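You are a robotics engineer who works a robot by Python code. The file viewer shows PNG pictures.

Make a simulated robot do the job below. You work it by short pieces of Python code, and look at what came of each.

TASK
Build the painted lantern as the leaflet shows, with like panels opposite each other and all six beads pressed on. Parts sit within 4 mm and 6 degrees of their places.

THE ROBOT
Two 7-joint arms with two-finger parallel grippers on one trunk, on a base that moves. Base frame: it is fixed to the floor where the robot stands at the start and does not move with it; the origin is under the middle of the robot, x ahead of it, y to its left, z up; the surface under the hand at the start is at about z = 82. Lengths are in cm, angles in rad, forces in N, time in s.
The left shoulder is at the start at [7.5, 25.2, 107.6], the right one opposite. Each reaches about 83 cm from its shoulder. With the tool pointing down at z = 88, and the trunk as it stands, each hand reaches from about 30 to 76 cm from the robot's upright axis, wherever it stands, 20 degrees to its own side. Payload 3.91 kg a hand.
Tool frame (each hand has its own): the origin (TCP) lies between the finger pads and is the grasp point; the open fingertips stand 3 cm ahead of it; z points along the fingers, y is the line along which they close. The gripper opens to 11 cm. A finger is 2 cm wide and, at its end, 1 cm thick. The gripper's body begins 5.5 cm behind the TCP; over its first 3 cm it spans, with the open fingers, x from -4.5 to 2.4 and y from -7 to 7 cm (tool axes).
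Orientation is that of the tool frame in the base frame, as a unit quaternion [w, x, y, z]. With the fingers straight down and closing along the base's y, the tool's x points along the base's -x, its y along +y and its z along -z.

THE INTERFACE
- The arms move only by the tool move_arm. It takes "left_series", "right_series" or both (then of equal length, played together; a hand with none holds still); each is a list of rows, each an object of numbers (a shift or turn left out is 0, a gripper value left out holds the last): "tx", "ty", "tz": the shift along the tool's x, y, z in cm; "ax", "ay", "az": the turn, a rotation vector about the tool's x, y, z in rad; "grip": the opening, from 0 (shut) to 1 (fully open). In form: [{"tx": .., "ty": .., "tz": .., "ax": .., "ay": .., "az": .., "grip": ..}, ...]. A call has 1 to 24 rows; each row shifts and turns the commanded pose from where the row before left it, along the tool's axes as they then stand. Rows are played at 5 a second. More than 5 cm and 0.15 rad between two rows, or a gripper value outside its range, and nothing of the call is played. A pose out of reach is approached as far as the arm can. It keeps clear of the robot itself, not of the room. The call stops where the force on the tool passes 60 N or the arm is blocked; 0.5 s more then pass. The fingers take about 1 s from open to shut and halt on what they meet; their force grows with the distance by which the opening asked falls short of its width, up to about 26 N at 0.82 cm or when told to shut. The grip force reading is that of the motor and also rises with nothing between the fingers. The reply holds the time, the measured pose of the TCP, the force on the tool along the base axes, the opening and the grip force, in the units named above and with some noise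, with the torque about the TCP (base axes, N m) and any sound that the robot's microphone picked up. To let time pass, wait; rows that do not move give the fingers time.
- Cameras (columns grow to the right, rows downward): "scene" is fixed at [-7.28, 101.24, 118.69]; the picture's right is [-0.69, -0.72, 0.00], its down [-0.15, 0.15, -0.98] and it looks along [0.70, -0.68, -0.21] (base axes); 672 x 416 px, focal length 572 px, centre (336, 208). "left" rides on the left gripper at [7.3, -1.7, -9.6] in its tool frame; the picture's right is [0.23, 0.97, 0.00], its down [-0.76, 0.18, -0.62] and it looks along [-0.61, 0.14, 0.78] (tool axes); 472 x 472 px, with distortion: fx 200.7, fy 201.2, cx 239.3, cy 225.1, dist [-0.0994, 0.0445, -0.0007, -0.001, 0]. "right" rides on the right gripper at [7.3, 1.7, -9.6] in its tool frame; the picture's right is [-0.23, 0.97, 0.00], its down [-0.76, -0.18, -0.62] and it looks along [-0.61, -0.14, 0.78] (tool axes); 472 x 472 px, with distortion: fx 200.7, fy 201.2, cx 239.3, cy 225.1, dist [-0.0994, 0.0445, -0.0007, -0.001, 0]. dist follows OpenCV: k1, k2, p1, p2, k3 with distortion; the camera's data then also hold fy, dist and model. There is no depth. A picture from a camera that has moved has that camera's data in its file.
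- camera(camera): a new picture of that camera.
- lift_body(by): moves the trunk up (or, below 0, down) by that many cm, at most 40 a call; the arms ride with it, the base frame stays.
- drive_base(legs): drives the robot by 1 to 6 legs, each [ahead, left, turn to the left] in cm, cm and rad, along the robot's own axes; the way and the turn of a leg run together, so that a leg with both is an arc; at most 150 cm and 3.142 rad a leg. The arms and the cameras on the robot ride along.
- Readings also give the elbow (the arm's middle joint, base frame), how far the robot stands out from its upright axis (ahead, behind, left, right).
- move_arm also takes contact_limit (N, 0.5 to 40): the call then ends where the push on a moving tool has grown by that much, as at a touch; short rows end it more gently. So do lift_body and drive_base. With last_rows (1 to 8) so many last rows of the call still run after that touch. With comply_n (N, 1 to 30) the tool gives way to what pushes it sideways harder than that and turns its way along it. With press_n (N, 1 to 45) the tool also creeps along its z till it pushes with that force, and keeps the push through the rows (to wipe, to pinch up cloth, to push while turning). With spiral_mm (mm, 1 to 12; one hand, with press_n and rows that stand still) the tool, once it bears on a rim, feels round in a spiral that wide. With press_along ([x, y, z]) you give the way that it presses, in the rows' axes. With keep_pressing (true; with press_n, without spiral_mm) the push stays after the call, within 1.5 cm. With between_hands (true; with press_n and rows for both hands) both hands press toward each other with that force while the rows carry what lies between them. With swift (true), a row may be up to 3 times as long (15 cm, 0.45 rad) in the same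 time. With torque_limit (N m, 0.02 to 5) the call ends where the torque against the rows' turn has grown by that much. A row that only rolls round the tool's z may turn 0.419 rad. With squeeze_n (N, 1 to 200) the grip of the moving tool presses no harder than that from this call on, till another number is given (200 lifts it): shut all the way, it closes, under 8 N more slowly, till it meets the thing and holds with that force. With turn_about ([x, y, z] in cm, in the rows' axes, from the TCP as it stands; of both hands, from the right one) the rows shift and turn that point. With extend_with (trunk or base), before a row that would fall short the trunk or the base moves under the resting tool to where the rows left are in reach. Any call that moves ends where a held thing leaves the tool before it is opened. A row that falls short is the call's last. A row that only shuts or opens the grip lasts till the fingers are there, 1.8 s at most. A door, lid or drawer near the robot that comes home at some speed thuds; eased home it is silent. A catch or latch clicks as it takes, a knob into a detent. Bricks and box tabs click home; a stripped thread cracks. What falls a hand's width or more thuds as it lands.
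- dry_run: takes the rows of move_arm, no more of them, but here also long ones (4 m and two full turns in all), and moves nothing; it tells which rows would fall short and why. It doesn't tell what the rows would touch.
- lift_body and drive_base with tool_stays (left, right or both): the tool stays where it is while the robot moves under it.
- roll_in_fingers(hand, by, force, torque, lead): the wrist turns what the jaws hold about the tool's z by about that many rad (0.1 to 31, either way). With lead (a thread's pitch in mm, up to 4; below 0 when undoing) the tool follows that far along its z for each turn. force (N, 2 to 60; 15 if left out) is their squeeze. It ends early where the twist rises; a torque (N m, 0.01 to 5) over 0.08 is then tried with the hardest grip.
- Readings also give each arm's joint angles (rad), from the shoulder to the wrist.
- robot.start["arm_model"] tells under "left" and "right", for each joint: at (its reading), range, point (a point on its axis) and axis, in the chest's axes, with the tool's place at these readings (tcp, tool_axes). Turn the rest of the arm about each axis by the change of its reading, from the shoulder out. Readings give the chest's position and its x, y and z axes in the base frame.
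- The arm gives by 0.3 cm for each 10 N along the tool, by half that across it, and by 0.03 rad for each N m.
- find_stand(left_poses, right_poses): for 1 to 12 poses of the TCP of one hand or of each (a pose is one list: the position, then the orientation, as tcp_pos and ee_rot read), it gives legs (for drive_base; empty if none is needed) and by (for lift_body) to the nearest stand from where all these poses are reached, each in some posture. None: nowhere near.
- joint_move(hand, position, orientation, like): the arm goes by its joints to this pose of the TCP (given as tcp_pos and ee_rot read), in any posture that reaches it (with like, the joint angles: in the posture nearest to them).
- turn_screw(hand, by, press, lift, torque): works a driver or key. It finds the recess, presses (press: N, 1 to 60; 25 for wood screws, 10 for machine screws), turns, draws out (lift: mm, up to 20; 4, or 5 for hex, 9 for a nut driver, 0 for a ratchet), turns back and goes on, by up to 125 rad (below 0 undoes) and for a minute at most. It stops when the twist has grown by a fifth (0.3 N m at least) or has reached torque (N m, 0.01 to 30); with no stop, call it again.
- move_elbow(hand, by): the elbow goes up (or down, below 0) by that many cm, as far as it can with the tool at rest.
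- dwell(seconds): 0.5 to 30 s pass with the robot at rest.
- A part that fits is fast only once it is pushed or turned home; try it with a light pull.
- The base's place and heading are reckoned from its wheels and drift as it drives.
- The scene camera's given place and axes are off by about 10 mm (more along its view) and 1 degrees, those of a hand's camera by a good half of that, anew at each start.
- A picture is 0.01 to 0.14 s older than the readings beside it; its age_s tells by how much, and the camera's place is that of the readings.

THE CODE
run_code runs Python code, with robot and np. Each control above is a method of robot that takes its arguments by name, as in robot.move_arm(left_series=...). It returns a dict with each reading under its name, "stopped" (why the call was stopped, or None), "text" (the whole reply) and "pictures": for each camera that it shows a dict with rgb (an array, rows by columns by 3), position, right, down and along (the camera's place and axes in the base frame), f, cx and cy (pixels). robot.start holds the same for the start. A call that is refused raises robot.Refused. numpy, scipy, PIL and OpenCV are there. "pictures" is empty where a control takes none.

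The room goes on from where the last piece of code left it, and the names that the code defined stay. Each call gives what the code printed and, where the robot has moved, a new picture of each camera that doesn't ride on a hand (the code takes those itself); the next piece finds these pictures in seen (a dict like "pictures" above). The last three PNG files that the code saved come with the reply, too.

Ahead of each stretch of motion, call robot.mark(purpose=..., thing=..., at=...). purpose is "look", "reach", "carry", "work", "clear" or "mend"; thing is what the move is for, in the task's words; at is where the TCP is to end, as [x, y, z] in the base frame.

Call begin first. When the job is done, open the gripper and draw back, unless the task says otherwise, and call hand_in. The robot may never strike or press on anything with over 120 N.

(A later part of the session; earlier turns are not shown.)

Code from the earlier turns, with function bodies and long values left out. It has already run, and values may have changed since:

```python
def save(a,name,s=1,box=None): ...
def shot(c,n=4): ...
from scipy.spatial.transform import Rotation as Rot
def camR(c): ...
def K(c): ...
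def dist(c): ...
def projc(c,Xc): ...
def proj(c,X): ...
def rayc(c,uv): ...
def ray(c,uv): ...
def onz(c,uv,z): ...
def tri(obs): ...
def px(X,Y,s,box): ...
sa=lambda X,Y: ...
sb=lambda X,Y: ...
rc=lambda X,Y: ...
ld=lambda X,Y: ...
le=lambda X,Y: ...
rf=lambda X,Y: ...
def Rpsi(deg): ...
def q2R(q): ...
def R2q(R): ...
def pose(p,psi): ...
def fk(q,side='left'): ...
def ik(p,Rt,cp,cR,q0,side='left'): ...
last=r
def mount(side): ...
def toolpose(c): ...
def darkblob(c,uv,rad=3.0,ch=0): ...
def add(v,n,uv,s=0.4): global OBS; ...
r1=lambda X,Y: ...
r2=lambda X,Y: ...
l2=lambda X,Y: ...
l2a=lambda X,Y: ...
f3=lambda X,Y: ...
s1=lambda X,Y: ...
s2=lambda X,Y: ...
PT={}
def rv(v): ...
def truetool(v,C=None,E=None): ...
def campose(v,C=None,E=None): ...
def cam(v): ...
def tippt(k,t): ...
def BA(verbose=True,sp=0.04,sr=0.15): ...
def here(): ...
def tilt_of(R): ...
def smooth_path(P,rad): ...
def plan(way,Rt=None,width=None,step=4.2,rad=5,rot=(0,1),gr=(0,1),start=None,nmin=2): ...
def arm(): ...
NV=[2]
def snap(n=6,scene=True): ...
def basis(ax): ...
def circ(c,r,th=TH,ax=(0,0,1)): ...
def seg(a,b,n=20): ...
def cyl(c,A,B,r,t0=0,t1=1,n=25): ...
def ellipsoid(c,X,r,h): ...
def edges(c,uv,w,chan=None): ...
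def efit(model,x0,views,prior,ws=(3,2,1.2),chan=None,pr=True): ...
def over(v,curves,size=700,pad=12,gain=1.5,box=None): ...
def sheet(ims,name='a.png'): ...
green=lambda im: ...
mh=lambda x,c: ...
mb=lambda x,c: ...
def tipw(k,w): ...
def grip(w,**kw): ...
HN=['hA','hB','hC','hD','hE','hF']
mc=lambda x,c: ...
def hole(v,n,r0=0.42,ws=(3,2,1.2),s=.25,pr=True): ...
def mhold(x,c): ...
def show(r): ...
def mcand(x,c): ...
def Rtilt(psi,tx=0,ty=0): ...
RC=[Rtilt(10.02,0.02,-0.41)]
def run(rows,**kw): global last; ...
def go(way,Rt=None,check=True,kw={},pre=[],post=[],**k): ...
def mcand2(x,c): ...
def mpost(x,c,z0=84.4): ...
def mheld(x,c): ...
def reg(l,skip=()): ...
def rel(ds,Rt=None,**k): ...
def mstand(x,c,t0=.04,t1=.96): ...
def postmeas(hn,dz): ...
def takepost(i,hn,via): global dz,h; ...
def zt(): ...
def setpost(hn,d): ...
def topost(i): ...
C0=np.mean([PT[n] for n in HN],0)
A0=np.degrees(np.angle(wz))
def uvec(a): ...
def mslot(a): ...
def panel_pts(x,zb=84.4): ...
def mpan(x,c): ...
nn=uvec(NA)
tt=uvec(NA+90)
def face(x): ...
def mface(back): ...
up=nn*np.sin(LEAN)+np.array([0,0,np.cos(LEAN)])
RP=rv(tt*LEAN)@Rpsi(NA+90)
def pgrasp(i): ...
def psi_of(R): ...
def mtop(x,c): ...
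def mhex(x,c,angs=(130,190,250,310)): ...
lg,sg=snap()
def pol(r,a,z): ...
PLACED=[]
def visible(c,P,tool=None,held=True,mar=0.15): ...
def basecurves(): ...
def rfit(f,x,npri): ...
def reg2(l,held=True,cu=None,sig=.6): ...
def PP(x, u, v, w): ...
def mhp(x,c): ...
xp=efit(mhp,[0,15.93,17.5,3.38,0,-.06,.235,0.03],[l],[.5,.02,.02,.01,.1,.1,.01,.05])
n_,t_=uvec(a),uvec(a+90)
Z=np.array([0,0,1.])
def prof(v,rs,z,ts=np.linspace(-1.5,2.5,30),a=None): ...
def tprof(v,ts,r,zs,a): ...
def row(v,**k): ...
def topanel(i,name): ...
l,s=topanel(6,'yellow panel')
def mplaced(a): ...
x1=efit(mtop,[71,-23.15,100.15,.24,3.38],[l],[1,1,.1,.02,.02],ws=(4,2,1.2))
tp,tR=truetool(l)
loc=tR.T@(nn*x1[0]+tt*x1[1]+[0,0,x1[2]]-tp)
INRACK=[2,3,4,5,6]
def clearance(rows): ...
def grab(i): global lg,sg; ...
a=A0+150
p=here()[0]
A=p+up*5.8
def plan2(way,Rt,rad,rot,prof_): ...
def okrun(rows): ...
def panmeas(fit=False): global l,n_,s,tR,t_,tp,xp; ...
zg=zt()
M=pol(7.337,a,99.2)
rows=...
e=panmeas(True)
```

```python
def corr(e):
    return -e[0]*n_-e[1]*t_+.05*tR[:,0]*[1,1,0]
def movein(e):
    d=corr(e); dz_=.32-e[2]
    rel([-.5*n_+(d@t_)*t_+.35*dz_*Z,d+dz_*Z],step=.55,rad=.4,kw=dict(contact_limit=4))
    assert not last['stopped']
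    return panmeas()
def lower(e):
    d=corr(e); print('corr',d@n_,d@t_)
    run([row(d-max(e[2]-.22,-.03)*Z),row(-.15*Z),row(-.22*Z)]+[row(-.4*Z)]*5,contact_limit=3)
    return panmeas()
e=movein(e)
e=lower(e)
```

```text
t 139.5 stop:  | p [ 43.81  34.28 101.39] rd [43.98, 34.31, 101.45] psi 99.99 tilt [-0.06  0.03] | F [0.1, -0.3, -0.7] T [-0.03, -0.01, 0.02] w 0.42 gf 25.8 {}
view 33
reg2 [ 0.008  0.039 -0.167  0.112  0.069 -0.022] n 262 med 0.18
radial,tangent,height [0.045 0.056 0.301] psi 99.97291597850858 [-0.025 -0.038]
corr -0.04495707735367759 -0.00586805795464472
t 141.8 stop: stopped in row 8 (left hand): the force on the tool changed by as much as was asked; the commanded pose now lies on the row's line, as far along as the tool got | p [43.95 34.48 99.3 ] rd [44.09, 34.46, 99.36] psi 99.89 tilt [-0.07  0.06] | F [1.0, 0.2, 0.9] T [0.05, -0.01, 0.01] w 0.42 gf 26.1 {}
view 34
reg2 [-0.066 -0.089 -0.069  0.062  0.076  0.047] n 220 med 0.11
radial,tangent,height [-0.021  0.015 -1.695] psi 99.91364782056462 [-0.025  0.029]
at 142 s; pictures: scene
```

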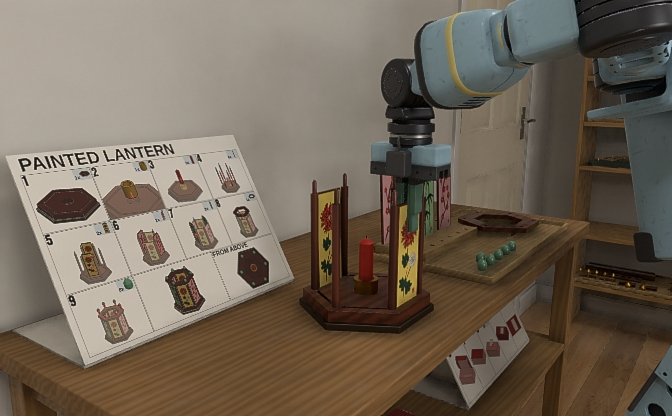

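```python
y=efit(mplaced(A0-30),[.6],['L32','L33'],[1],ws=(5,3,1.5))
sheet([over('L32',mplaced(A0-30)(y,cam('L32')),900,pad=30)],'b.png')
PLACED.append(a)
l,s=topanel(4,'pink panel')
y=efit(mplaced(a),[0],[s],[1],ws=(5,3,1.5))
sheet([over(s,mplaced(a)([0],cam(s))+mplaced(A0-30)([0],cam(s)),900,pad=20)])
grab(4); zg=zt()
a=A0+30; p=here()[0]; A=p+up*5.5
rows=plan2([A,pol(14,5,103.8),pol(14,40,103.5),pol(13,a,103),pol(8.95,a,102.1)],A0+120,[2.5,4,4,3],(28,-4),[(0,1.2),(3,2.2),(6,2.4),(12,4.9),(-9,4.),(-.01,1.2)])
print(clearance(rows),robot.dry_run(left_series=rows[:24])['text'])
```

```text
fit [0.283] medres 0.05 ok 0.53
t 142.3 stop:  | p [43.94 34.47 99.3 ] rd [44.09, 34.46, 99.36] psi 99.88 tilt [-0.07  0.05] | F [0.9, 0.0, 0.1] T [-0.03, -0.03, 0.01] w 2.42 gf 0.1 {'left_mean force': [0.08, -0.06, 0.26]}
t 145.7 stop:  | p [ 70.93   7.57 104.73] rd [70.95, 7.42, 104.86] psi 100.11 tilt [3.44 0.82] | F [0.0, 0.4, -0.8] T [0.01, -0.03, -0.02] w 2.42 gf 0.1 {}
q [1.552, 1.038, -1.133, 1.66, -1.646, 1.798, -0.548] elbow [49.41, 28.03, 118.19] chest [16.26, -17.37, 123.07]
view 35
fit [-0.198] medres 0.20 ok 1.00
fit [ 71.092  -4.681 100.167   0.244   3.389] medres 0.08 ok 1.00
[-0.139 -0.198  4.555]
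t 147.0 stop:  | p [70.78  7.49 98.55] rd [70.83, 7.63, 98.7] psi 100.06 tilt [3.58 0.84] | F [0.1, 0.1, -0.5] T [0.0, -0.01, 0.01] w 2.42 gf 0.1 {}
t 147.5 stop:  | p [70.78  7.49 98.55] rd [70.84, 7.62, 98.71] psi 100.06 tilt [3.53 0.83] | F [1.2, 0.3, 0.3] T [-0.01, -0.07, -0.04] w 0.45 gf 25.8 {'left_mean force': [0.14, 0.32, -0.56]}
view 36
19 {'P2': (4.4, 2), 'P5': (1.87, 1), 'leaf': (2.89, 12), 'hE': (4.8, 10), 'hD': (0.98, 19), 'hC': (0.98, 19)}
0.98 every row is in reach
at 148 s; pictures: scene, b.png, a.png
```

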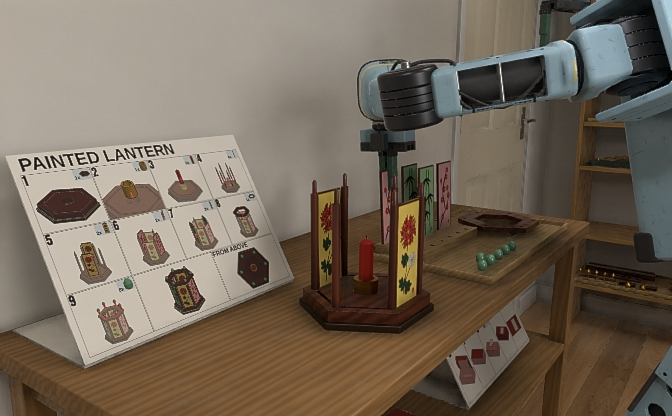

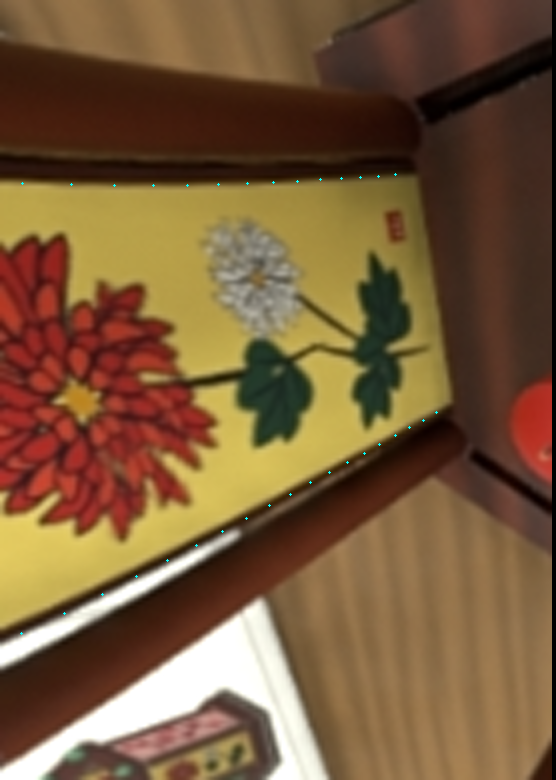

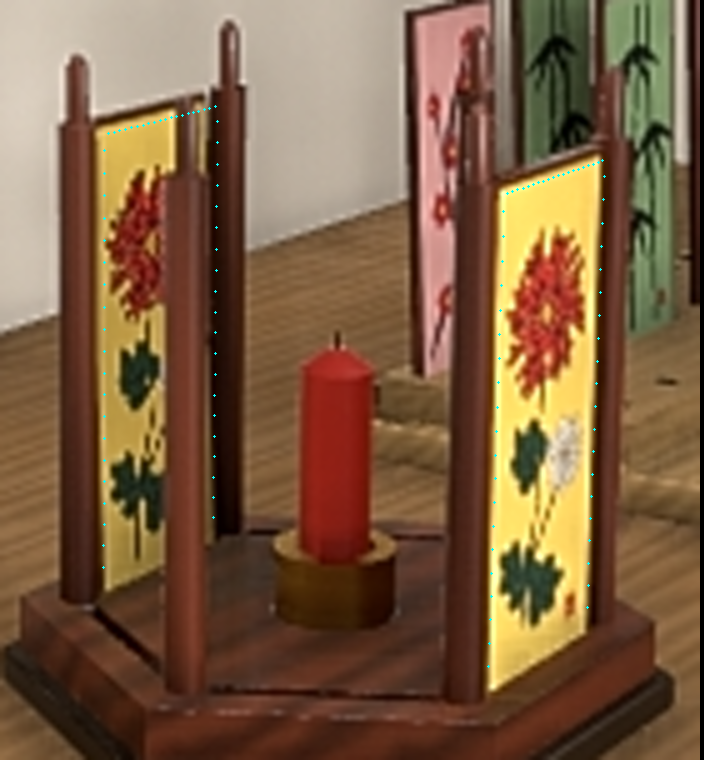

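```python
def psheet(): sheet([over(l,[reg2.P]+mhp(xp,cam(l)),700),over(l,[PP(xp,1,1,0),PP(xp,1,-1,0)],300,pad=14,gain=2),over(s,[PP(xp,u,v,w) for u in(1,-1) for v in(1,-1) for w in(0,.25,.5,1)],700)])
robot.mark(purpose="carry",thing="pink panel",at=[float(v) for v in pol(7.337,a,99.2)])
okrun(rows)
e=panmeas(True); psheet()
```

```text
19 {'P2': (4.4, 2), 'P5': (1.87, 1), 'leaf': (2.89, 12), 'hE': (4.8, 10), 'hD': (0.98, 19), 'hC': (0.98, 19)}
t 151.7 stop:  | p [ 54.33  44.15 102.21] rd [54.4, 44.2, 102.22] psi 159.76 tilt [0.09 0.11] | F [-0.1, -0.2, 0.3] T [-0.01, 0.02, 0.01] w 0.44 gf 25.9 {}
q [1.356, 1.955, -1.34, 1.639, -1.405, 1.342, -0.408] elbow [24.33, 39.74, 127.62] chest [16.25, -17.29, 123.02]
view 37
reg2 [-0.089 -0.107 -0.095 -0.028  0.042 -0.003] n 68 med 0.11
fit [ 0.063 15.997 17.497  3.38  -0.032 -0.091  0.244 -0.037] medres 0.12 ok 0.90
radial,tangent,height [ 1.697 -0.009  1.117] psi 159.76113285910083 [0.115 0.126]
at 152 s; pictures: scene, a.png
```

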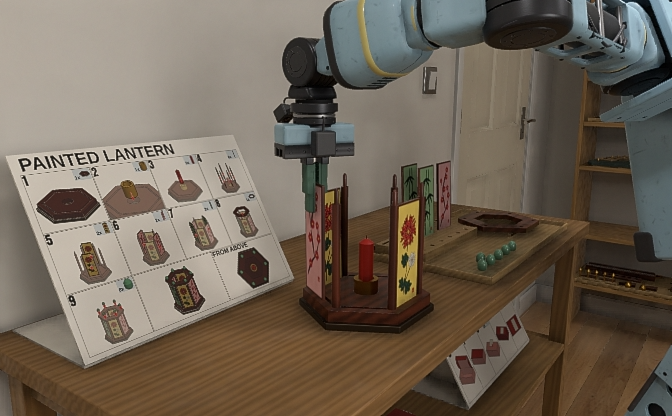

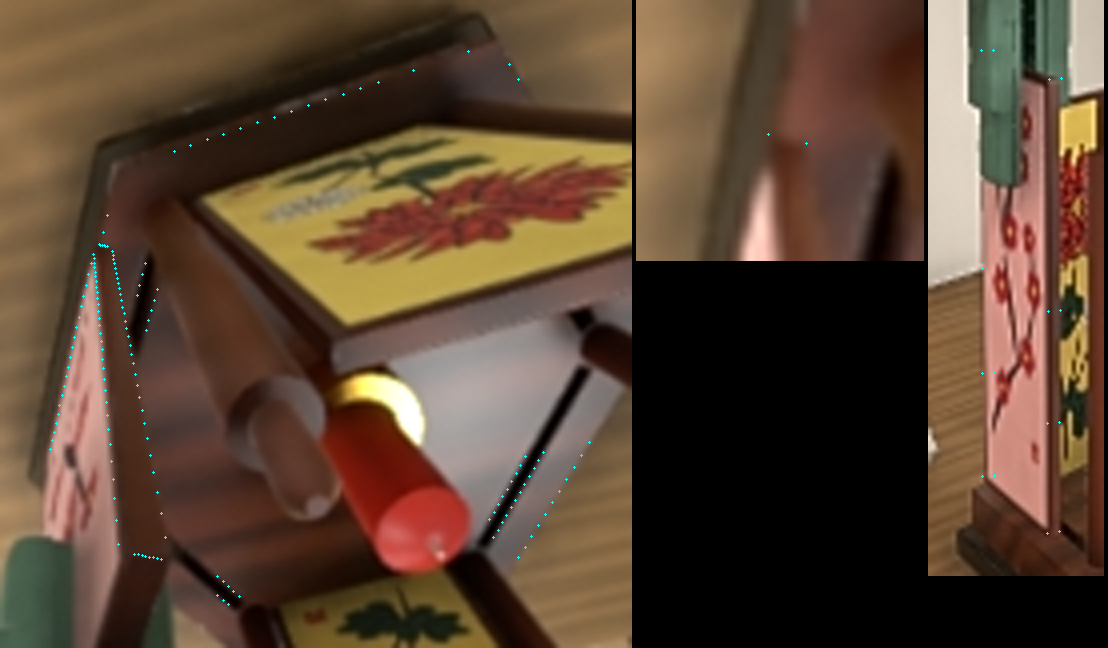

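```python
import inspect
def visible(c,P,tool=None,held=True,mar=0.15):
    ts=np.linspace(0,1,260)[1:]; D=c['position']-P; D=D/np.linalg.norm(D,axis=1)[:,None]*np.minimum(np.linalg.norm(D,axis=1)[:,None]-1.5,35)
    Q=P[:,None]+ts[None,:,None]*D[:,None]; hit=np.zeros(Q.shape[:2],bool); z=Q[...,2]
    for n in HN:
        r=np.linalg.norm(Q[...,:2]-PT[n][:2],axis=-1); hit|=((r<.61+mar)&(z<101.1))|((r<.3+mar)&(z<103.3))
    r=np.linalg.norm(Q[...,:2]-C0[:2],axis=-1); hit|=((r<1.2+mar)&(z<94.2))|((r<2+mar)&(z<87.05))
    for a in PLACED:
        hit|=(np.abs((Q-C0)@uvec(a)-7.337)<.24+(z-85)*.03)&(np.abs((Q-C0)@uvec(a+90))<3.5)&(z<101)
    if tool is not None:
        L=(Q-tool[0])@tool[1]; w=last['left_gripper_width']/2
        hit|=(np.abs(L[...,0])<1.1+mar)&(np.abs(L[...,1])<w+1.6+mar)&(L[...,2]<3+mar)
        hit|=(L[...,0]<2.6)&(L[...,0]>-4.7)&(np.abs(L[...,1])<7)&(L[...,2]<-5.3)
        if held: hit|=(np.abs(L[...,0])<3.7)&(np.abs(L[...,1])<.25+mar)&(L[...,2]<16.2)&(L[...,2]>-2)
    return ~hit.any(1)
def basecurves():
    cu=[]
    for k in range(6):
        a=A0-30+60*k; cu+=mslot(a)([7.337,0,.272,3.455],None)[:2]+mhex([9.03],None,[a])
    return cu+[circ([C0[0],C0[1],87.17],1.99)]
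e=panmeas()
e=movein(e); psheet()
e=lower(e)
```

```text
view 38
reg2 [-0.131 -0.105 -0.119 -0.006  0.054  0.009] n 113 med 0.10
radial,tangent,height [1.687 0.035 1.094] psi 159.76810360087973 [0.121 0.113]
t 153.1 stop:  | p [ 53.87  42.54 101.32] rd [53.92, 42.63, 101.45] psi 159.61 tilt [0.15 0.09] | F [0.1, -0.2, 0.4] T [-0.01, 0.0, -0.02] w 0.44 gf 25.9 {}
view 39
reg2 [-0.118 -0.147 -0.007 -0.102  0.095  0.006] n 139 med 0.17
radial,tangent,height [-0.033 -0.086  0.313] psi 159.6095644232218 [0.2   0.148]
corr 0.032782401249310804 0.03601654974228666
t 154.5 stop: stopped in row 4 (left hand): the force on the tool changed by as much as was asked; the commanded pose now lies on the row's line, as far along as the tool got | p [ 53.81  42.5  100.99] rd [53.96, 42.43, 101.13] psi 159.78 tilt [0.02 0.05] | F [0.5, 0.6, 0.3] T [0.09, -0.04, 0.03] w 0.44 gf 26.4 {}
view 40
reg2 [-0.137 -0.103 -0.007 -0.068  0.116 -0.036] n 135 med 0.17
radial,tangent,height [-0.025 -0.043 -0.013] psi 159.76295039954897 [0.083 0.092]
at 155 s; pictures: scene, a.png
```

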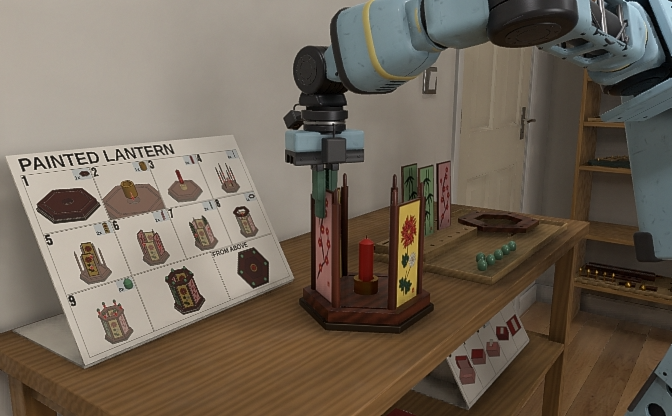

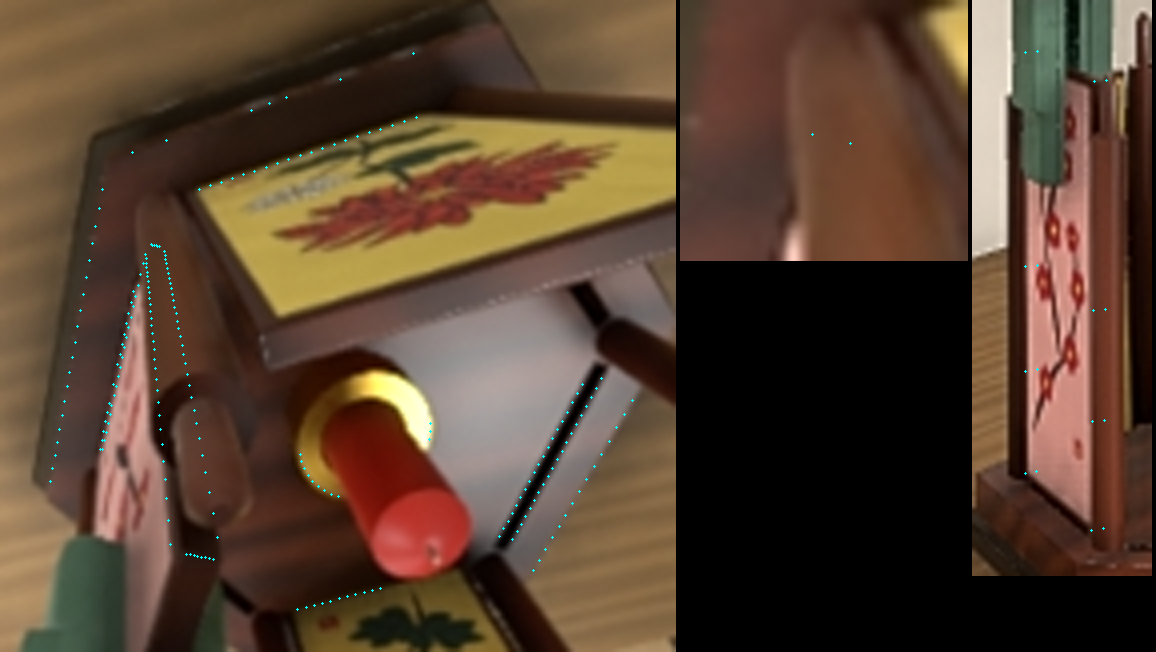

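```python
def scenefit(s,a,r0=7.337,z0=85.6,z1=90):
    c=cam(s); sg=np.sign((c['position']-pol(7.3,a,90))@uvec(a)); t=uvec(a+90)
    m=lambda x,c:[seg(pol(r0+sg*.225+x[i],a,z0)+b*t*3.17,pol(r0+sg*.225+x[i],a,z1)+b*t*3.17,30) for i,b in enumerate((1,-1))]
    y=efit(m,[0,0],[s],[1,1],ws=(2,1.2),pr=False)
    k=(proj(c,pol(7.3,a,86)+t)-proj(c,pol(7.3,a,86)))[0]/(proj(c,pol(8.3,a,86))-proj(c,pol(7.3,a,86)))[0]
    print(s,'radial + %.2f*tangent ='%k,y,y.mean().round(3))
scenefit('S28',A0-30); scenefit('S29',A0-30); scenefit('S33',A0+150); scenefit('S34',A0+150); scenefit('S38',a,9.03,87,91); scenefit('S39',a,z0=86); scenefit('S40',a)
rs=np.arange(7.2,9.4,.1)
print(np.c_[rs,prof('L28',rs,85,a=A0-30)[:,0],prof('L29',rs,85,a=A0-30)[:,0],prof('L40',rs,85,a=a)[:,0],prof('L38',rs-.4,85,np.linspace(-2.8,-1.5,10),a=a)[:,0]].round(1))
```

```text
S28 radial + 0.74*tangent = [0.111 0.039] 0.075
S29 radial + 0.74*tangent = [-0.021 -0.071] -0.046
S33 radial + 0.54*tangent = [0.131 0.107] 0.119
S34 radial + 0.54*tangent = [ 0.034 -0.005] 0.014
S38 radial + -0.43*tangent = [-0.003 -0.112] -0.058
S39 radial + -0.43*tangent = [0.017 0.023] 0.02
S40 radial + -0.43*tangent = [0.036 0.023] 0.03
[[  7.2  74.1  81.9 127.8  47.1]
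 [  7.3  79.9  67.2 126.9  45.9]
 [  7.4  92.5  63.6 128.3  41.2]
 [  7.5  84.6  72.5 113.4  31.7]
 [  7.6  55.5  64.1  79.4  21.9]
 [  7.7  31.   39.9  53.4  13.3]
 [  7.8  23.8  25.   45.5   7.5]
 [  7.9  24.7  23.2  46.1  10.5]
 [  8.   25.7  24.5  47.3  25.3]
 [  8.1  26.4  25.5  48.5  41.8]
 [  8.2  27.1  26.2  49.9  47.8]
 [  8.3  27.6  26.9  51.2  48.1]
 [  8.4  28.   27.3  52.3  48.6]
 [  8.5  28.4  27.9  53.2  49.1]
 [  8.6  28.7  28.1  53.9  49.5]
 [  8.7  28.9  28.3  54.3  49.8]
 [  8.8  29.2  28.5  54.5  50.5]
 [  8.9  29.8  28.7  54.4  51.3]
 [  9.   30.1  27.7  53.2  53.3]
 [  9.1  26.7  23.4  50.2  59.7]
 [  9.2  20.7  18.9  47.7  70.2]
 [  9.3  18.1  17.4  46.4  85.2]]
at 155 s; pictures: none, as the robot has not moved
```

```python
def retry(dn,dt):
    run([row(dn*n_+dt*t_+.03*Z),row(-.1*Z),row(-.15*Z),row(-.25*Z)]+[row(-.36*Z)]*5,contact_limit=3)
    e=panmeas(); scenefit(s,a); return e
e=retry(.03,.11)
```

```text
t 156.9 stop: stopped in row 9 (left hand): the force on the tool changed by as much as was asked; the commanded pose now lies on the row's line, as far along as the tool got | p [53.73 42.56 99.36] rd [53.76, 42.66, 99.29] psi 159.82 tilt [-0.1   0.33] | F [0.6, 0.5, 0.4] T [-0.02, -0.1, 0.0] w 0.44 gf 25.9 {}
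view 41
reg2 [-0.126 -0.082 -0.094  0.015  0.092 -0.016] n 101 med 0.17
radial,tangent,height [-0.024 -0.007 -1.729] psi 159.81541128115987 [-0.047  0.326]
S41 radial + -0.43*tangent = [0.064 0.026] 0.045
at 157 s; pictures: scene
```

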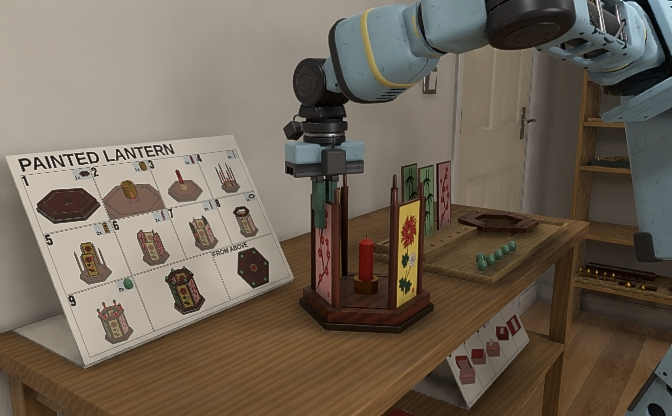

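```python
def corr(e): return -e[0]*n_-e[1]*t_+.015*tR[:,0]*[1,1,0]
PLACED.append(a)
l,s=topanel(3,'pink panel')
y=efit(mplaced(a),[0],[s],[1],ws=(5,3,1.5))
grab(3); zg=zt()
a=A0+210; p=here()[0]; A=p+up*5.6
rows=plan2([A,A-8*nn+3*tt,pol(14,a,103.2),pol(8.95,a,102.1)],A0+120,[2.5,3.5,4],(16,-4),[(0,1.2),(3,2.2),(6,2.4),(12,4.8),(-9,4.),(-.01,1.2)])
robot.mark(purpose="carry",thing="pink panel",at=[float(v) for v in pol(7.337,a,99.2)])
okrun(rows)
e=panmeas(True); psheet()
```

```text
t 157.5 stop:  | p [53.82 42.71 99.23] rd [53.72, 42.63, 99.4] psi 159.77 tilt [-0.13  0.37] | F [0.0, 0.5, -0.8] T [-0.02, 0.04, -0.04] w 2.4 gf 0.1 {'left_mean force': [0.36, 0.06, -0.16]}
t 161.7 stop:  | p [ 70.   -11.35 104.97] rd [69.96, -11.34, 105.01] psi 100.01 tilt [3.51 0.75] | F [-0.4, -0.6, -0.4] T [-0.03, -0.01, 0.02] w 2.4 gf 0.0 {}
q [1.724, 0.625, -1.367, 1.55, -1.6, 1.719, -0.22] elbow [56.76, 15.9, 120.22] chest [16.09, -17.34, 123.19]
view 42
fit [0.627] medres 0.16 ok 1.00
fit [ 67.017 -23.169 100.185   0.243   3.392] medres 0.09 ok 0.98
[-0.112 -0.325  4.773]
t 162.9 stop:  | p [ 69.9  -11.31  98.69] rd [69.89, -11.24, 98.66] psi 100.05 tilt [3.61 0.72] | F [0.0, -0.5, 0.1] T [0.04, 0.01, -0.01] w 2.4 gf 0.1 {}
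t 163.7 stop:  | p [ 69.89 -11.29  98.64] rd [69.88, -11.22, 98.62] psi 100.05 tilt [3.62 0.71] | F [0.7, -0.2, -0.4] T [0.01, -0.03, 0.0] w 0.43 gf 26.1 {'left_mean force': [-0.23, 0.02, -0.04]}
view 43
17 {'P2': (1.78, 3), 'P5': (4.23, 2), 'leaf': (7.21, 2), 'hA': (0.98, 17), 'hF': (0.98, 17)}
t 167.5 stop:  | p [ 48.12  27.35 102.04] rd [48.22, 27.39, 102.1] psi 159.89 tilt [-0.01 -0.03] | F [-0.9, -0.3, -0.7] T [-0.01, 0.01, 0.05] w 0.43 gf 26.2 {}
q [1.56, 2.063, -1.442, 2.307, -1.553, 1.393, 0.159] elbow [20.2, 39.22, 126.41] chest [16.35, -17.38, 123.07]
view 44
reg2 [-0.032 -0.146 -0.011 -0.106 -0.034 -0.016] n 201 med 0.11
fit [ 0.011 15.983 17.501  3.38  -0.046 -0.089  0.248 -0.021] medres 0.09 ok 0.88
radial,tangent,height [ 1.509 -0.04   1.046] psi 159.88362333020717 [-0.025  0.026]
at 168 s; pictures: scene, a.png
```

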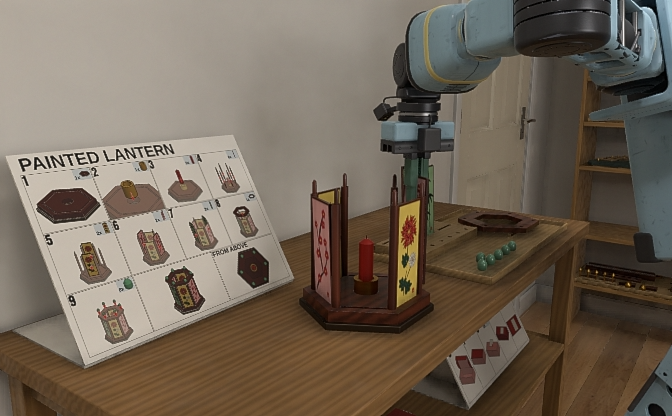

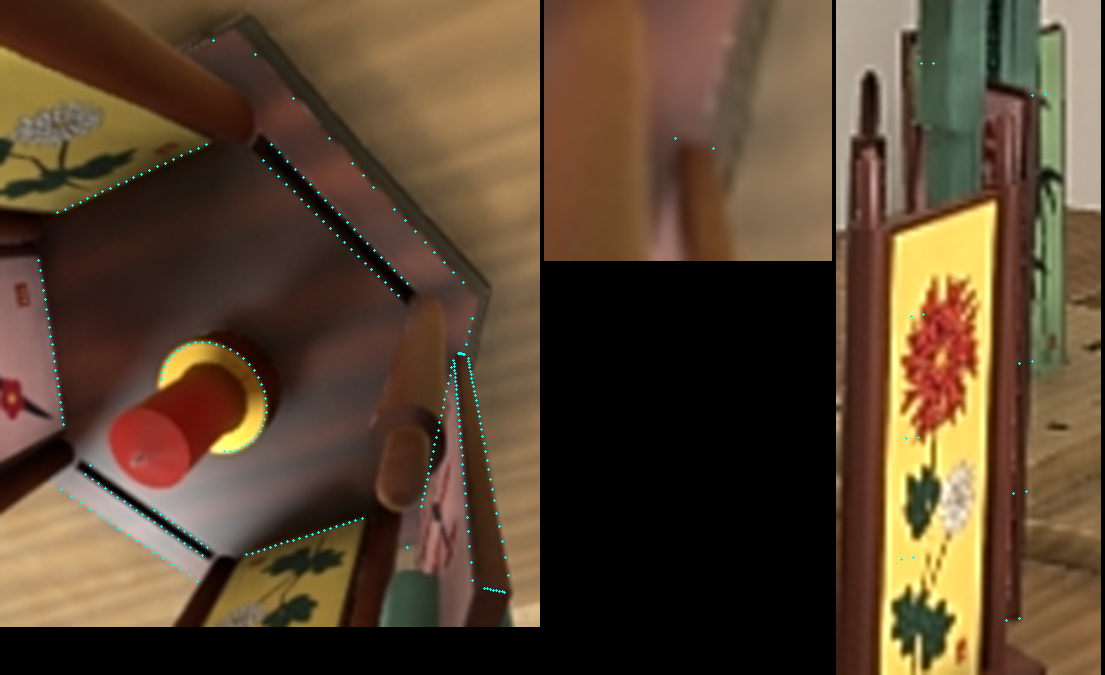

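```python
e=movein(e)
e=lower(e)
```

```text
t 169.0 stop:  | p [ 48.67  28.63 101.3 ] rd [48.82, 28.63, 101.3] psi 159.81 tilt [-0.01 -0.01] | F [-0.1, -0.6, -0.1] T [0.0, -0.01, 0.0] w 0.43 gf 25.9 {}
view 45
reg2 [-0.031 -0.086 -0.04  -0.049 -0.011 -0.016] n 211 med 0.17
radial,tangent,height [0.061 0.019 0.276] psi 159.80518488553906 [-0.017  0.014]
corr -0.06065848875448029 -0.0036581887125391346
t 171.2 stop: stopped in row 8 (left hand): the force on the tool changed by as much as was asked; the commanded pose now lies on the row's line, as far along as the tool got | p [48.7  28.65 99.31] rd [48.8, 28.66, 99.31] psi 159.91 tilt [-0.   -0.01] | F [0.9, 0.3, 0.1] T [-0.01, -0.03, -0.02] w 0.43 gf 25.5 {}
view 46
reg2 [ 0.005 -0.061 -0.027 -0.01  -0.086 -0.021] n 173 med 0.11
radial,tangent,height [-0.008  0.071 -1.7  ] psi 159.90020290709253 [-0.051 -0.004]
at 171 s; pictures: scene
```

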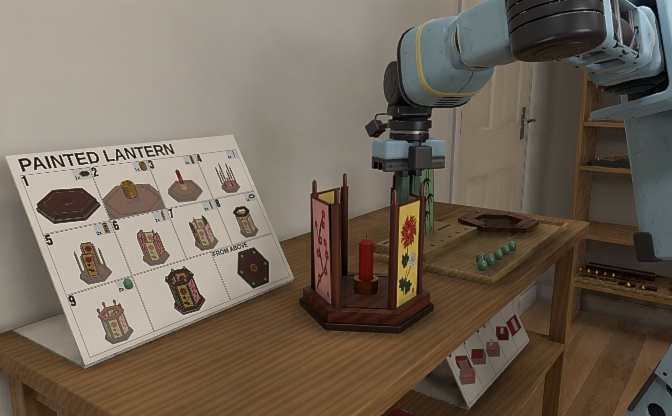

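```python
PLACED.append(a)
l,s=topanel(2,'green panel')
y=efit(mplaced(A0+30),[.5],[s],[1],ws=(3,1.5))
sheet([over(s,mplaced(A0+30)(y,cam(s)),900,pad=25),over('S42',mplaced(A0+30)([0],cam(s)),900,pad=25)],'b.png')
grab(2); zg=zt()
a=A0+270; p=here()[0]; A=p+up*5.6
rows=plan2([A,A-3.5*nn+8*tt,pol(14,a,103.2),pol(8.95,a,102.1)],A0,[2.5,3.5,4],(13,-4),[(0,1.2),(3,2.2),(6,2.4),(12,4.0),(-9,4.),(-.01,1.2)])
robot.mark(purpose="carry",thing="green panel",at=[float(v) for v in pol(7.337,a,99.2)])
okrun(rows)
e=panmeas(True); psheet()
```

```text
t 171.8 stop:  | p [48.67 28.64 99.31] rd [48.78, 28.65, 99.31] psi 159.93 tilt [-0.03 -0.02] | F [0.3, -0.3, 0.6] T [-0.03, 0.02, 0.02] w 2.4 gf 0.0 {'left_mean force': [0.21, 0.2, 0.41]}
t 175.2 stop:  | p [ 68.59  -2.24 104.74] rd [68.63, -2.16, 104.89] psi 99.87 tilt [3.52 0.67] | F [0.3, -0.1, 0.4] T [0.0, -0.03, 0.01] w 2.4 gf 0.1 {}
q [1.663, 0.878, -1.3, 1.728, -1.599, 1.74, -0.304] elbow [53.15, 23.83, 119.28] chest [16.08, -17.34, 123.22]
view 47
fit [0.626] medres 0.13 ok 1.00
fit [ 66.996 -14.211 100.5     0.24    3.44 ] medres 0.07 ok 0.98
[ 0.145 -0.09   4.241]
t 176.4 stop:  | p [68.18 -2.3  98.9 ] rd [68.3, -2.38, 98.97] psi 99.76 tilt [3.63 0.7 ] | F [0.5, 0.5, 0.1] T [0.02, -0.02, -0.01] w 2.4 gf 0.1 {}
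t 177.2 stop:  | p [68.16 -2.32 98.89] rd [68.29, -2.4, 98.96] psi 99.76 tilt [3.59 0.7 ] | F [0.2, -0.4, 1.0] T [-0.01, -0.02, -0.01] w 0.44 gf 25.9 {'left_mean force': [0.03, -0.38, -0.01]}
view 48
16 {'P5': (3.72, 2), 'leaf': (7.37, 2), 'hE': (0.97, 16), 'hF': (0.97, 16)}
t 180.9 stop:  | p [ 57.24  28.65 102.19] rd [57.28, 28.65, 102.24] psi 39.86 tilt [0.01 0.18] | F [-0.6, -1.0, -0.1] T [0.01, 0.02, 0.03] w 0.43 gf 25.9 {}
q [1.518, 1.805, -1.356, 2.004, -1.545, 1.45, -1.981] elbow [28.61, 39.5, 124.84] chest [16.1, -17.33, 123.19]
view 49
reg2 [ 0.019  0.037 -0.073 -0.035 -0.067 -0.028] n 122 med 0.11
fit [-0.079 16.281 17.5    3.38  -0.054 -0.091  0.247 -0.035] medres 0.10 ok 0.83
radial,tangent,height [1.98  0.262 0.837] psi 39.845919111195286 [-0.032  0.202]
at 181 s; pictures: scene, b.png, a.png
```

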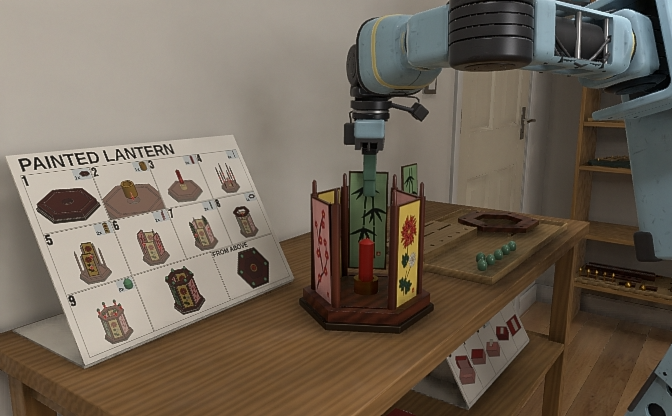

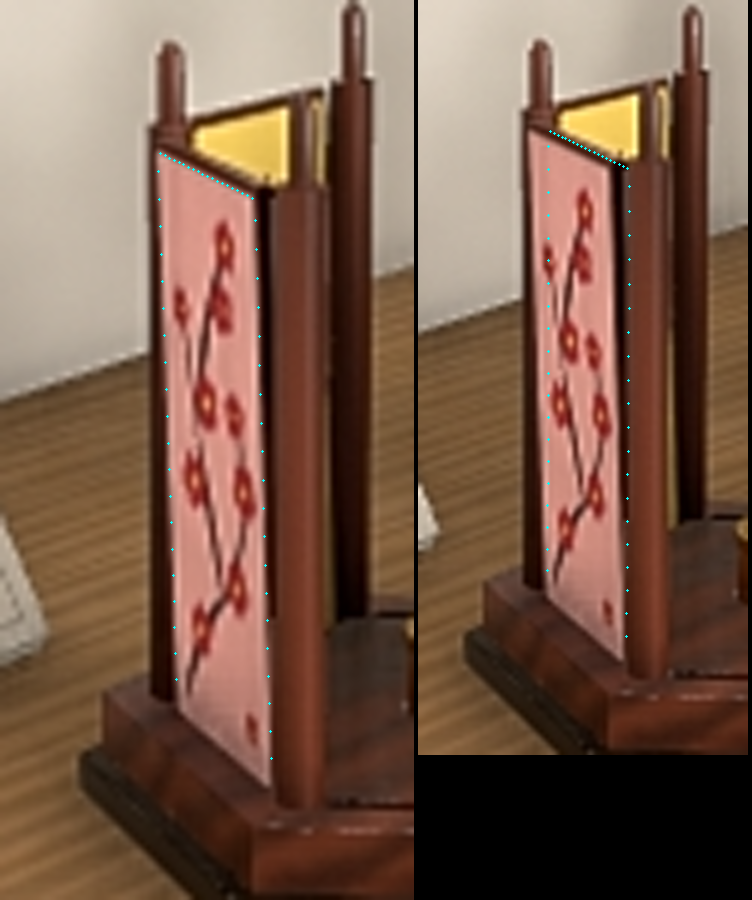

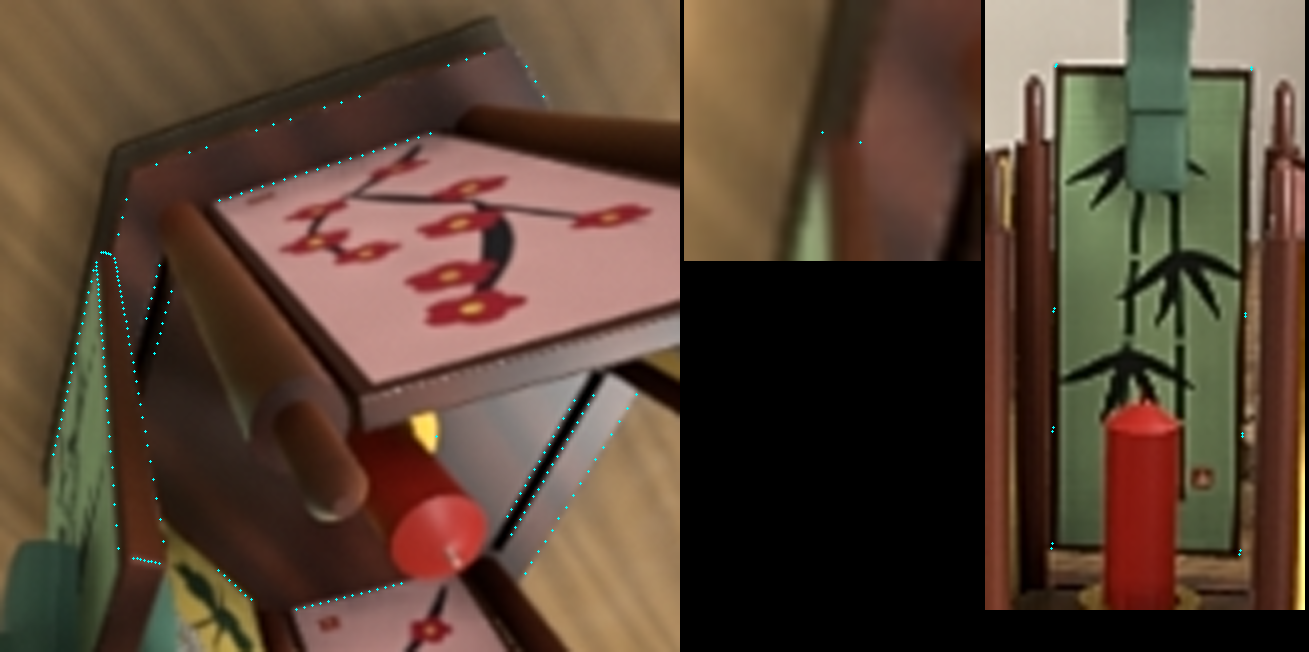

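```python
def scenetan(s,a,r0=7.337,z0=87.5,z1=92):
    c=cam(s); sg=np.sign((c['position']-pol(7.3,a,90))@uvec(a)); t=uvec(a+90)
    m=lambda x,c:[seg(pol(r0+sg*.225,a,z0)+t*(b*3.17+x[i]),pol(r0+sg*.225,a,z1)+t*(b*3.17+x[i]),30) for i,b in enumerate((1,-1))]
    y=efit(m,[0,0],[s],[1,1],ws=(1.5,1.2),pr=False,chan=lambda im:im[...,1]-.5*im[...,0]); print('scene tangent',y); return y.mean()
e=movein(e); ts_=scenetan(s,a)
if abs(ts_-e[1])<.15: e[1]=(e[1]+ts_)/2
e=lower(e); scenetan(s,a)
```

```text
t 182.4 stop:  | p [ 55.75  30.21 101.68] rd [55.72, 29.99, 101.73] psi 40.01 tilt [0.09 0.04] | F [-0.6, 0.7, 0.5] T [-0.01, -0.03, -0.04] w 0.43 gf 25.8 {}
view 50
reg2 [-0.057 -0.093 -0.2   -0.147 -0.078  0.029] n 140 med 0.20
radial,tangent,height [-0.158 -0.02   0.197] psi 40.02517220404829 [0.05  0.125]
scene tangent [-0.005  0.091]
corr 0.1582799050526887 -0.026501470812225432
t 184.7 stop: stopped in row 8 (left hand): the force on the tool changed by as much as was asked; the commanded pose now lies on the row's line, as far along as the tool got | p [55.88 29.93 99.6 ] rd [55.79, 29.91, 99.62] psi 39.97 tilt [-0.03  0.07] | F [0.2, -0.3, 0.1] T [0.04, -0.01, -0.01] w 0.43 gf 26.3 {}
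view 51
reg2 [-0.084  0.037 -0.062 -0.013 -0.01   0.001] n 110 med 0.18
radial,tangent,height [ 0.024 -0.012 -1.748] psi 39.97035948818689 [-0.038  0.076]
scene tangent [-0.016  0.1  ]
at 185 s; pictures: scene
```

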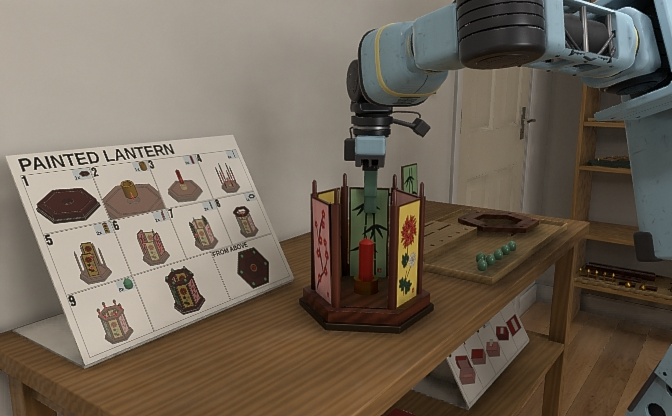

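```python
PLACED.append(a)
l,s=topanel(5,'green panel')
grab(5); zg=zt()
a=A0+90; p=here()[0]; A=p+up*5.6
rows=plan2([A,pol(15,225,103.8),pol(15,178,103.5),pol(14,a,103.2),pol(8.95,a,102.1+zg-98.6)],A0,[2.5,5,5,3.5],(30,-4),[(0,1.2),(3,2.2),(6,2.4),(12,4.9),(-9,4.),(-.01,1.2)])
robot.mark(purpose="carry",thing="green panel",at=[float(v) for v in pol(7.337,a,99.2)])
okrun(rows)
e=panmeas(True); psheet(); scenetan(s,a,7.337+e[0])
```

```text
t 185.2 stop:  | p [55.87 29.92 99.6 ] rd [55.79, 29.91, 99.62] psi 39.97 tilt [-0.04  0.07] | F [0.5, 0.2, 0.8] T [-0.03, 0.03, 0.01] w 2.42 gf 0.2 {'left_mean force': [-0.26, -0.02, 0.34]}
t 188.6 stop:  | p [ 72.4   -1.38 104.8 ] rd [72.48, -1.47, 104.81] psi 99.79 tilt [3.52 0.8 ] | F [-0.1, -0.3, 0.2] T [-0.01, -0.07, 0.0] w 2.42 gf 0.0 {}
q [1.665, 0.827, -1.274, 1.562, -1.634, 1.758, -0.424] elbow [54.08, 22.1, 119.21] chest [16.18, -17.34, 123.02]
view 52
fit [ 71.143 -13.916 100.423   0.238   3.429] medres 0.07 ok 0.98
[ 0.031 -0.347  4.366]
t 189.9 stop:  | p [72.54 -1.55 98.88] rd [72.45, -1.56, 98.85] psi 99.88 tilt [3.5  0.66] | F [0.1, -0.6, 0.5] T [0.0, -0.01, -0.01] w 2.42 gf 0.0 {}
t 190.4 stop:  | p [72.54 -1.56 98.88] rd [72.45, -1.58, 98.85] psi 99.86 tilt [3.51 0.67] | F [-0.4, -0.1, 0.3] T [0.02, 0.0, 0.02] w 0.43 gf 25.6 {'left_mean force': [0.06, -0.21, 0.09]}
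view 53
21 {'leaf': (2.92, 2), 'hF': (5.88, 11), 'hA': (2.13, 13), 'hB': (0.98, 21), 'hC': (0.97, 21)}
t 195.1 stop:  | p [ 45.49  42.56 102.29] rd [45.52, 42.54, 102.24] psi 39.66 tilt [0.25 0.25] | F [-0.3, 0.4, 0.9] T [-0.04, -0.01, -0.02] w 0.42 gf 25.6 {}
q [1.592, 2.203, -1.531, 1.911, -1.484, 1.382, -2.489] elbow [15.48, 38.68, 126.92] chest [16.03, -17.34, 123.22]
view 54
reg2 [ 0.042  0.016 -0.13   0.139 -0.049  0.019] n 133 med 0.19
fit [-0.006 16.217 17.5    3.38  -0.054 -0.073  0.25  -0.027] medres 0.04 ok 0.73
radial,tangent,height [ 1.589 -0.078  0.947] psi 39.66893606626266 [0.217 0.172]
scene tangent [-0.169 -0.045]
at 195 s; pictures: scene, a.png
```

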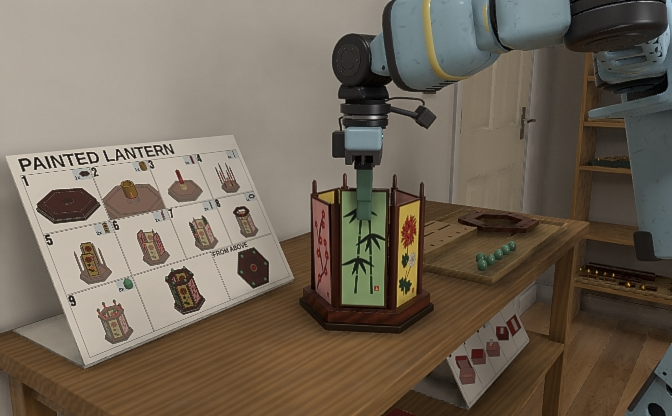

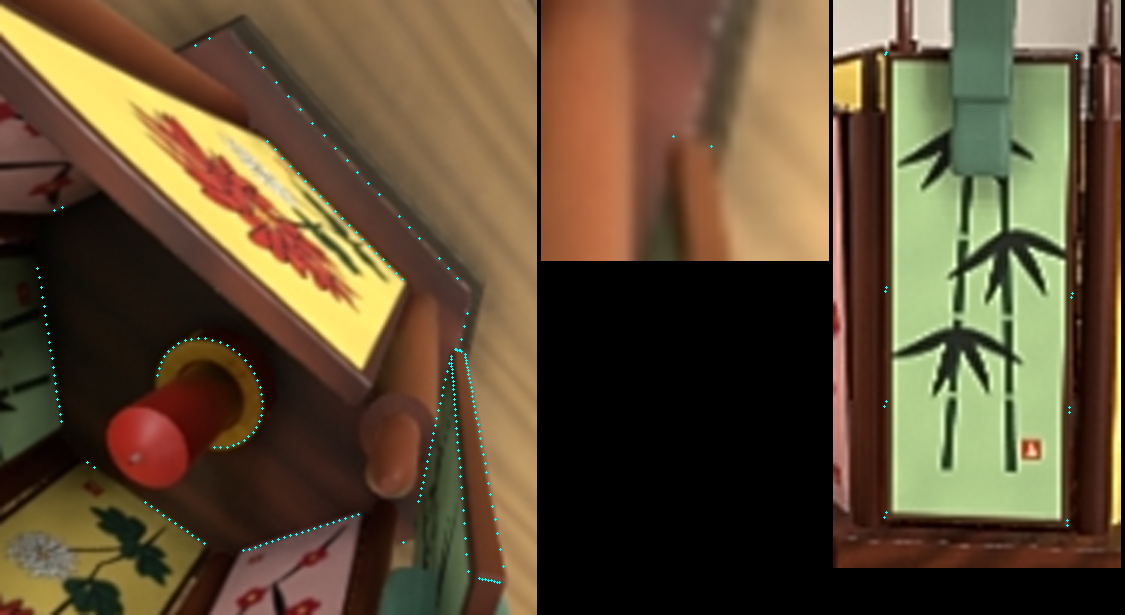

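```python
e=movein(e); ts_=scenetan(s,a)
if abs(ts_-e[1])<.15: e[1]=(e[1]+ts_)/2
e=lower(e); scenetan(s,a)
```

```text
t 196.6 stop:  | p [ 46.54  41.34 101.66] rd [46.55, 41.25, 101.68] psi 39.72 tilt [0.27 0.08] | F [0.5, -0.2, 0.2] T [0.01, -0.04, 0.02] w 0.42 gf 25.3 {}
view 55
reg2 [-0.001 -0.075 -0.1    0.023 -0.039 -0.08 ] n 138 med 0.20
radial,tangent,height [-0.032 -0.023  0.344] psi 39.67474924700764 [0.244 0.066]
scene tangent [-0.067 -0.032]
corr 0.03197896265347376 0.05105961912065391
t 197.9 stop: stopped in row 4 (left hand): the force on the tool changed by as much as was asked; the commanded pose now lies on the row's line, as far along as the tool got | p [ 46.36  41.24 101.32] rd [46.43, 41.39, 101.34] psi 39.60 tilt [0.19 0.08] | F [0.3, 0.0, 0.1] T [0.05, -0.02, 0.01] w 0.42 gf 26.1 {}
view 56
reg2 [ 0.096  0.011 -0.092  0.087 -0.109 -0.015] n 136 med 0.19
radial,tangent,height [-0.002  0.021  0.008] psi 39.587725069223325 [0.123 0.033]
scene tangent [-0.042  0.019]
at 198 s; pictures: scene
```

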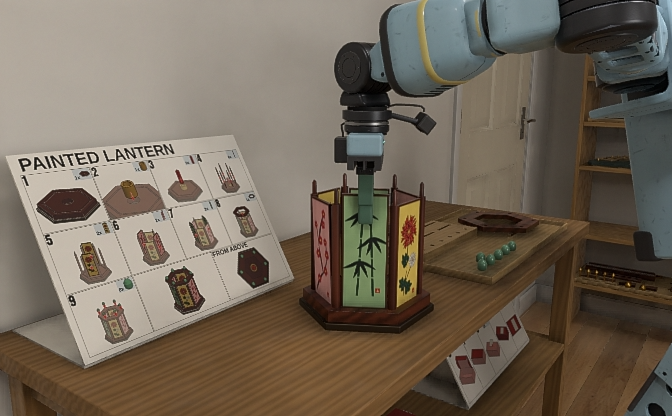

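```python
run([row(.045*n_+.03*Z,az=-float(np.radians(.4))),row(-.1*Z),row(-.15*Z),row(-.25*Z)]+[row(-.36*Z)]*5,contact_limit=3)
e=panmeas(); scenetan(s,a)
```

```text
t 199.2 stop: stopped in row 4 (left hand): the force on the tool changed by as much as was asked; the commanded pose now lies on the row's line, as far along as the tool got | p [ 46.38  41.27 101.32] rd [46.34, 41.27, 101.31] psi 40.15 tilt [0.06 0.05] | F [0.6, 0.6, 0.3] T [0.0, -0.05, 0.01] w 0.42 gf 26.1 {}
view 57
reg2 [ 0.019 -0.016 -0.09   0.069 -0.063 -0.054] n 134 med 0.20
radial,tangent,height [0.022 0.035 0.013] psi 40.11513265972343 [0.027 0.008]
scene tangent [-0.008  0.093]
at 199 s; pictures: scene
```

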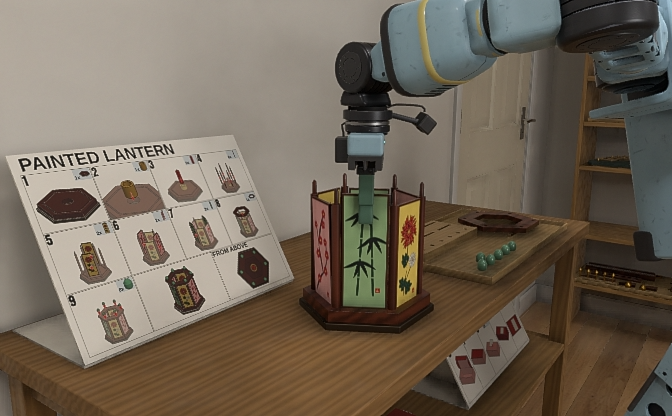

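```python
for v,aa,zb in[('L33',A0+150,15.925),('L34',A0+150,15.925),('L45',A0+210,15.98),('L46',A0+210,15.98),('L55',a,16.22),('L56',a,16.22),('L57',a,16.22)]:
    c=cam(v); th=np.radians(np.linspace(aa-30,aa+170,50))
    y=efit(lambda x,c:[circ([x[0],x[1],87.17],x[2],th)],[*C0[:2],2],[v],[1,1,.1],ws=(1.5,1),pr=False); o=np.r_[y[:2]-C0[:2],0]
    tp_,tR_=truetool(v)
    z1=min(zb-.3,tp_[2]-85.1)
    y2=efit(lambda x,c:[seg(tp_+tR_@[3.17,x[0],z1-6],tp_+tR_@[3.17,x[0],z1-1])],[-.3],[v],[1],ws=(1.5,1),pr=False)
    y3=efit(lambda x,c:[seg(pol(x[0],aa,85)+uvec(aa+90)*2.3,pol(x[0],aa,85)-uvec(aa+90)*2.5)],[7.08],[v],[1],ws=(1.5,1),pr=False)
    y4=efit(lambda x,c:[seg(pol(x[0],aa,85)+uvec(aa+90)*4.8,pol(x[0],aa,85)+uvec(aa+90)*2.0)],[9.03],[v],[1],ws=(1.5,1),pr=False)
    print(v,'holder off r,t %.3f %.3f R %.3f'%(o@uvec(aa),o@uvec(aa+90),y[2]),'paint side y',y2,'paint bottom r',y3,'edge',y4)
def loc(v,aa): return over(v,mslot(aa)([7.337,0,.272,3.455],None)+mhex([9.03],None,[aa]),800,gain=2,pad=8)
sheet([loc('L33',A0+150),loc('L45',A0+210),loc('L57',a)])
sheet([over('S57',mslot(a)([7.337,0,.272,3.455],None)[2:],1400,gain=2.5,pad=8)],'b.png')
sheet([over('S51',mslot(a)([7.337,0,.272,3.455],None)[2:],1400,gain=2.5,pad=8)],'c.png')
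```

```text
L33 holder off r,t -0.031 -0.041 R 2.010 paint side y [-0.489] paint bottom r [7.153] edge [9.234]
L34 holder off r,t -0.026 -0.048 R 2.010 paint side y [-0.421] paint bottom r [7.] edge [9.09]
L45 holder off r,t -0.048 -0.016 R 2.018 paint side y [-0.3] paint bottom r [7.177] edge [9.083]
L46 holder off r,t -0.047 -0.018 R 2.013 paint side y [-0.421] paint bottom r [7.036] edge [9.109]
L55 holder off r,t -0.031 -0.074 R 2.021 paint side y [-0.226] paint bottom r [7.092] edge [9.043]
L56 holder off r,t -0.027 -0.069 R 2.018 paint side y [-0.326] paint bottom r [7.105] edge [9.026]
L57 holder off r,t -0.030 -0.073 R 2.018 paint side y [-0.328] paint bottom r [7.127] edge [9.024]
at 199 s; pictures: a.png, b.png, c.png
```

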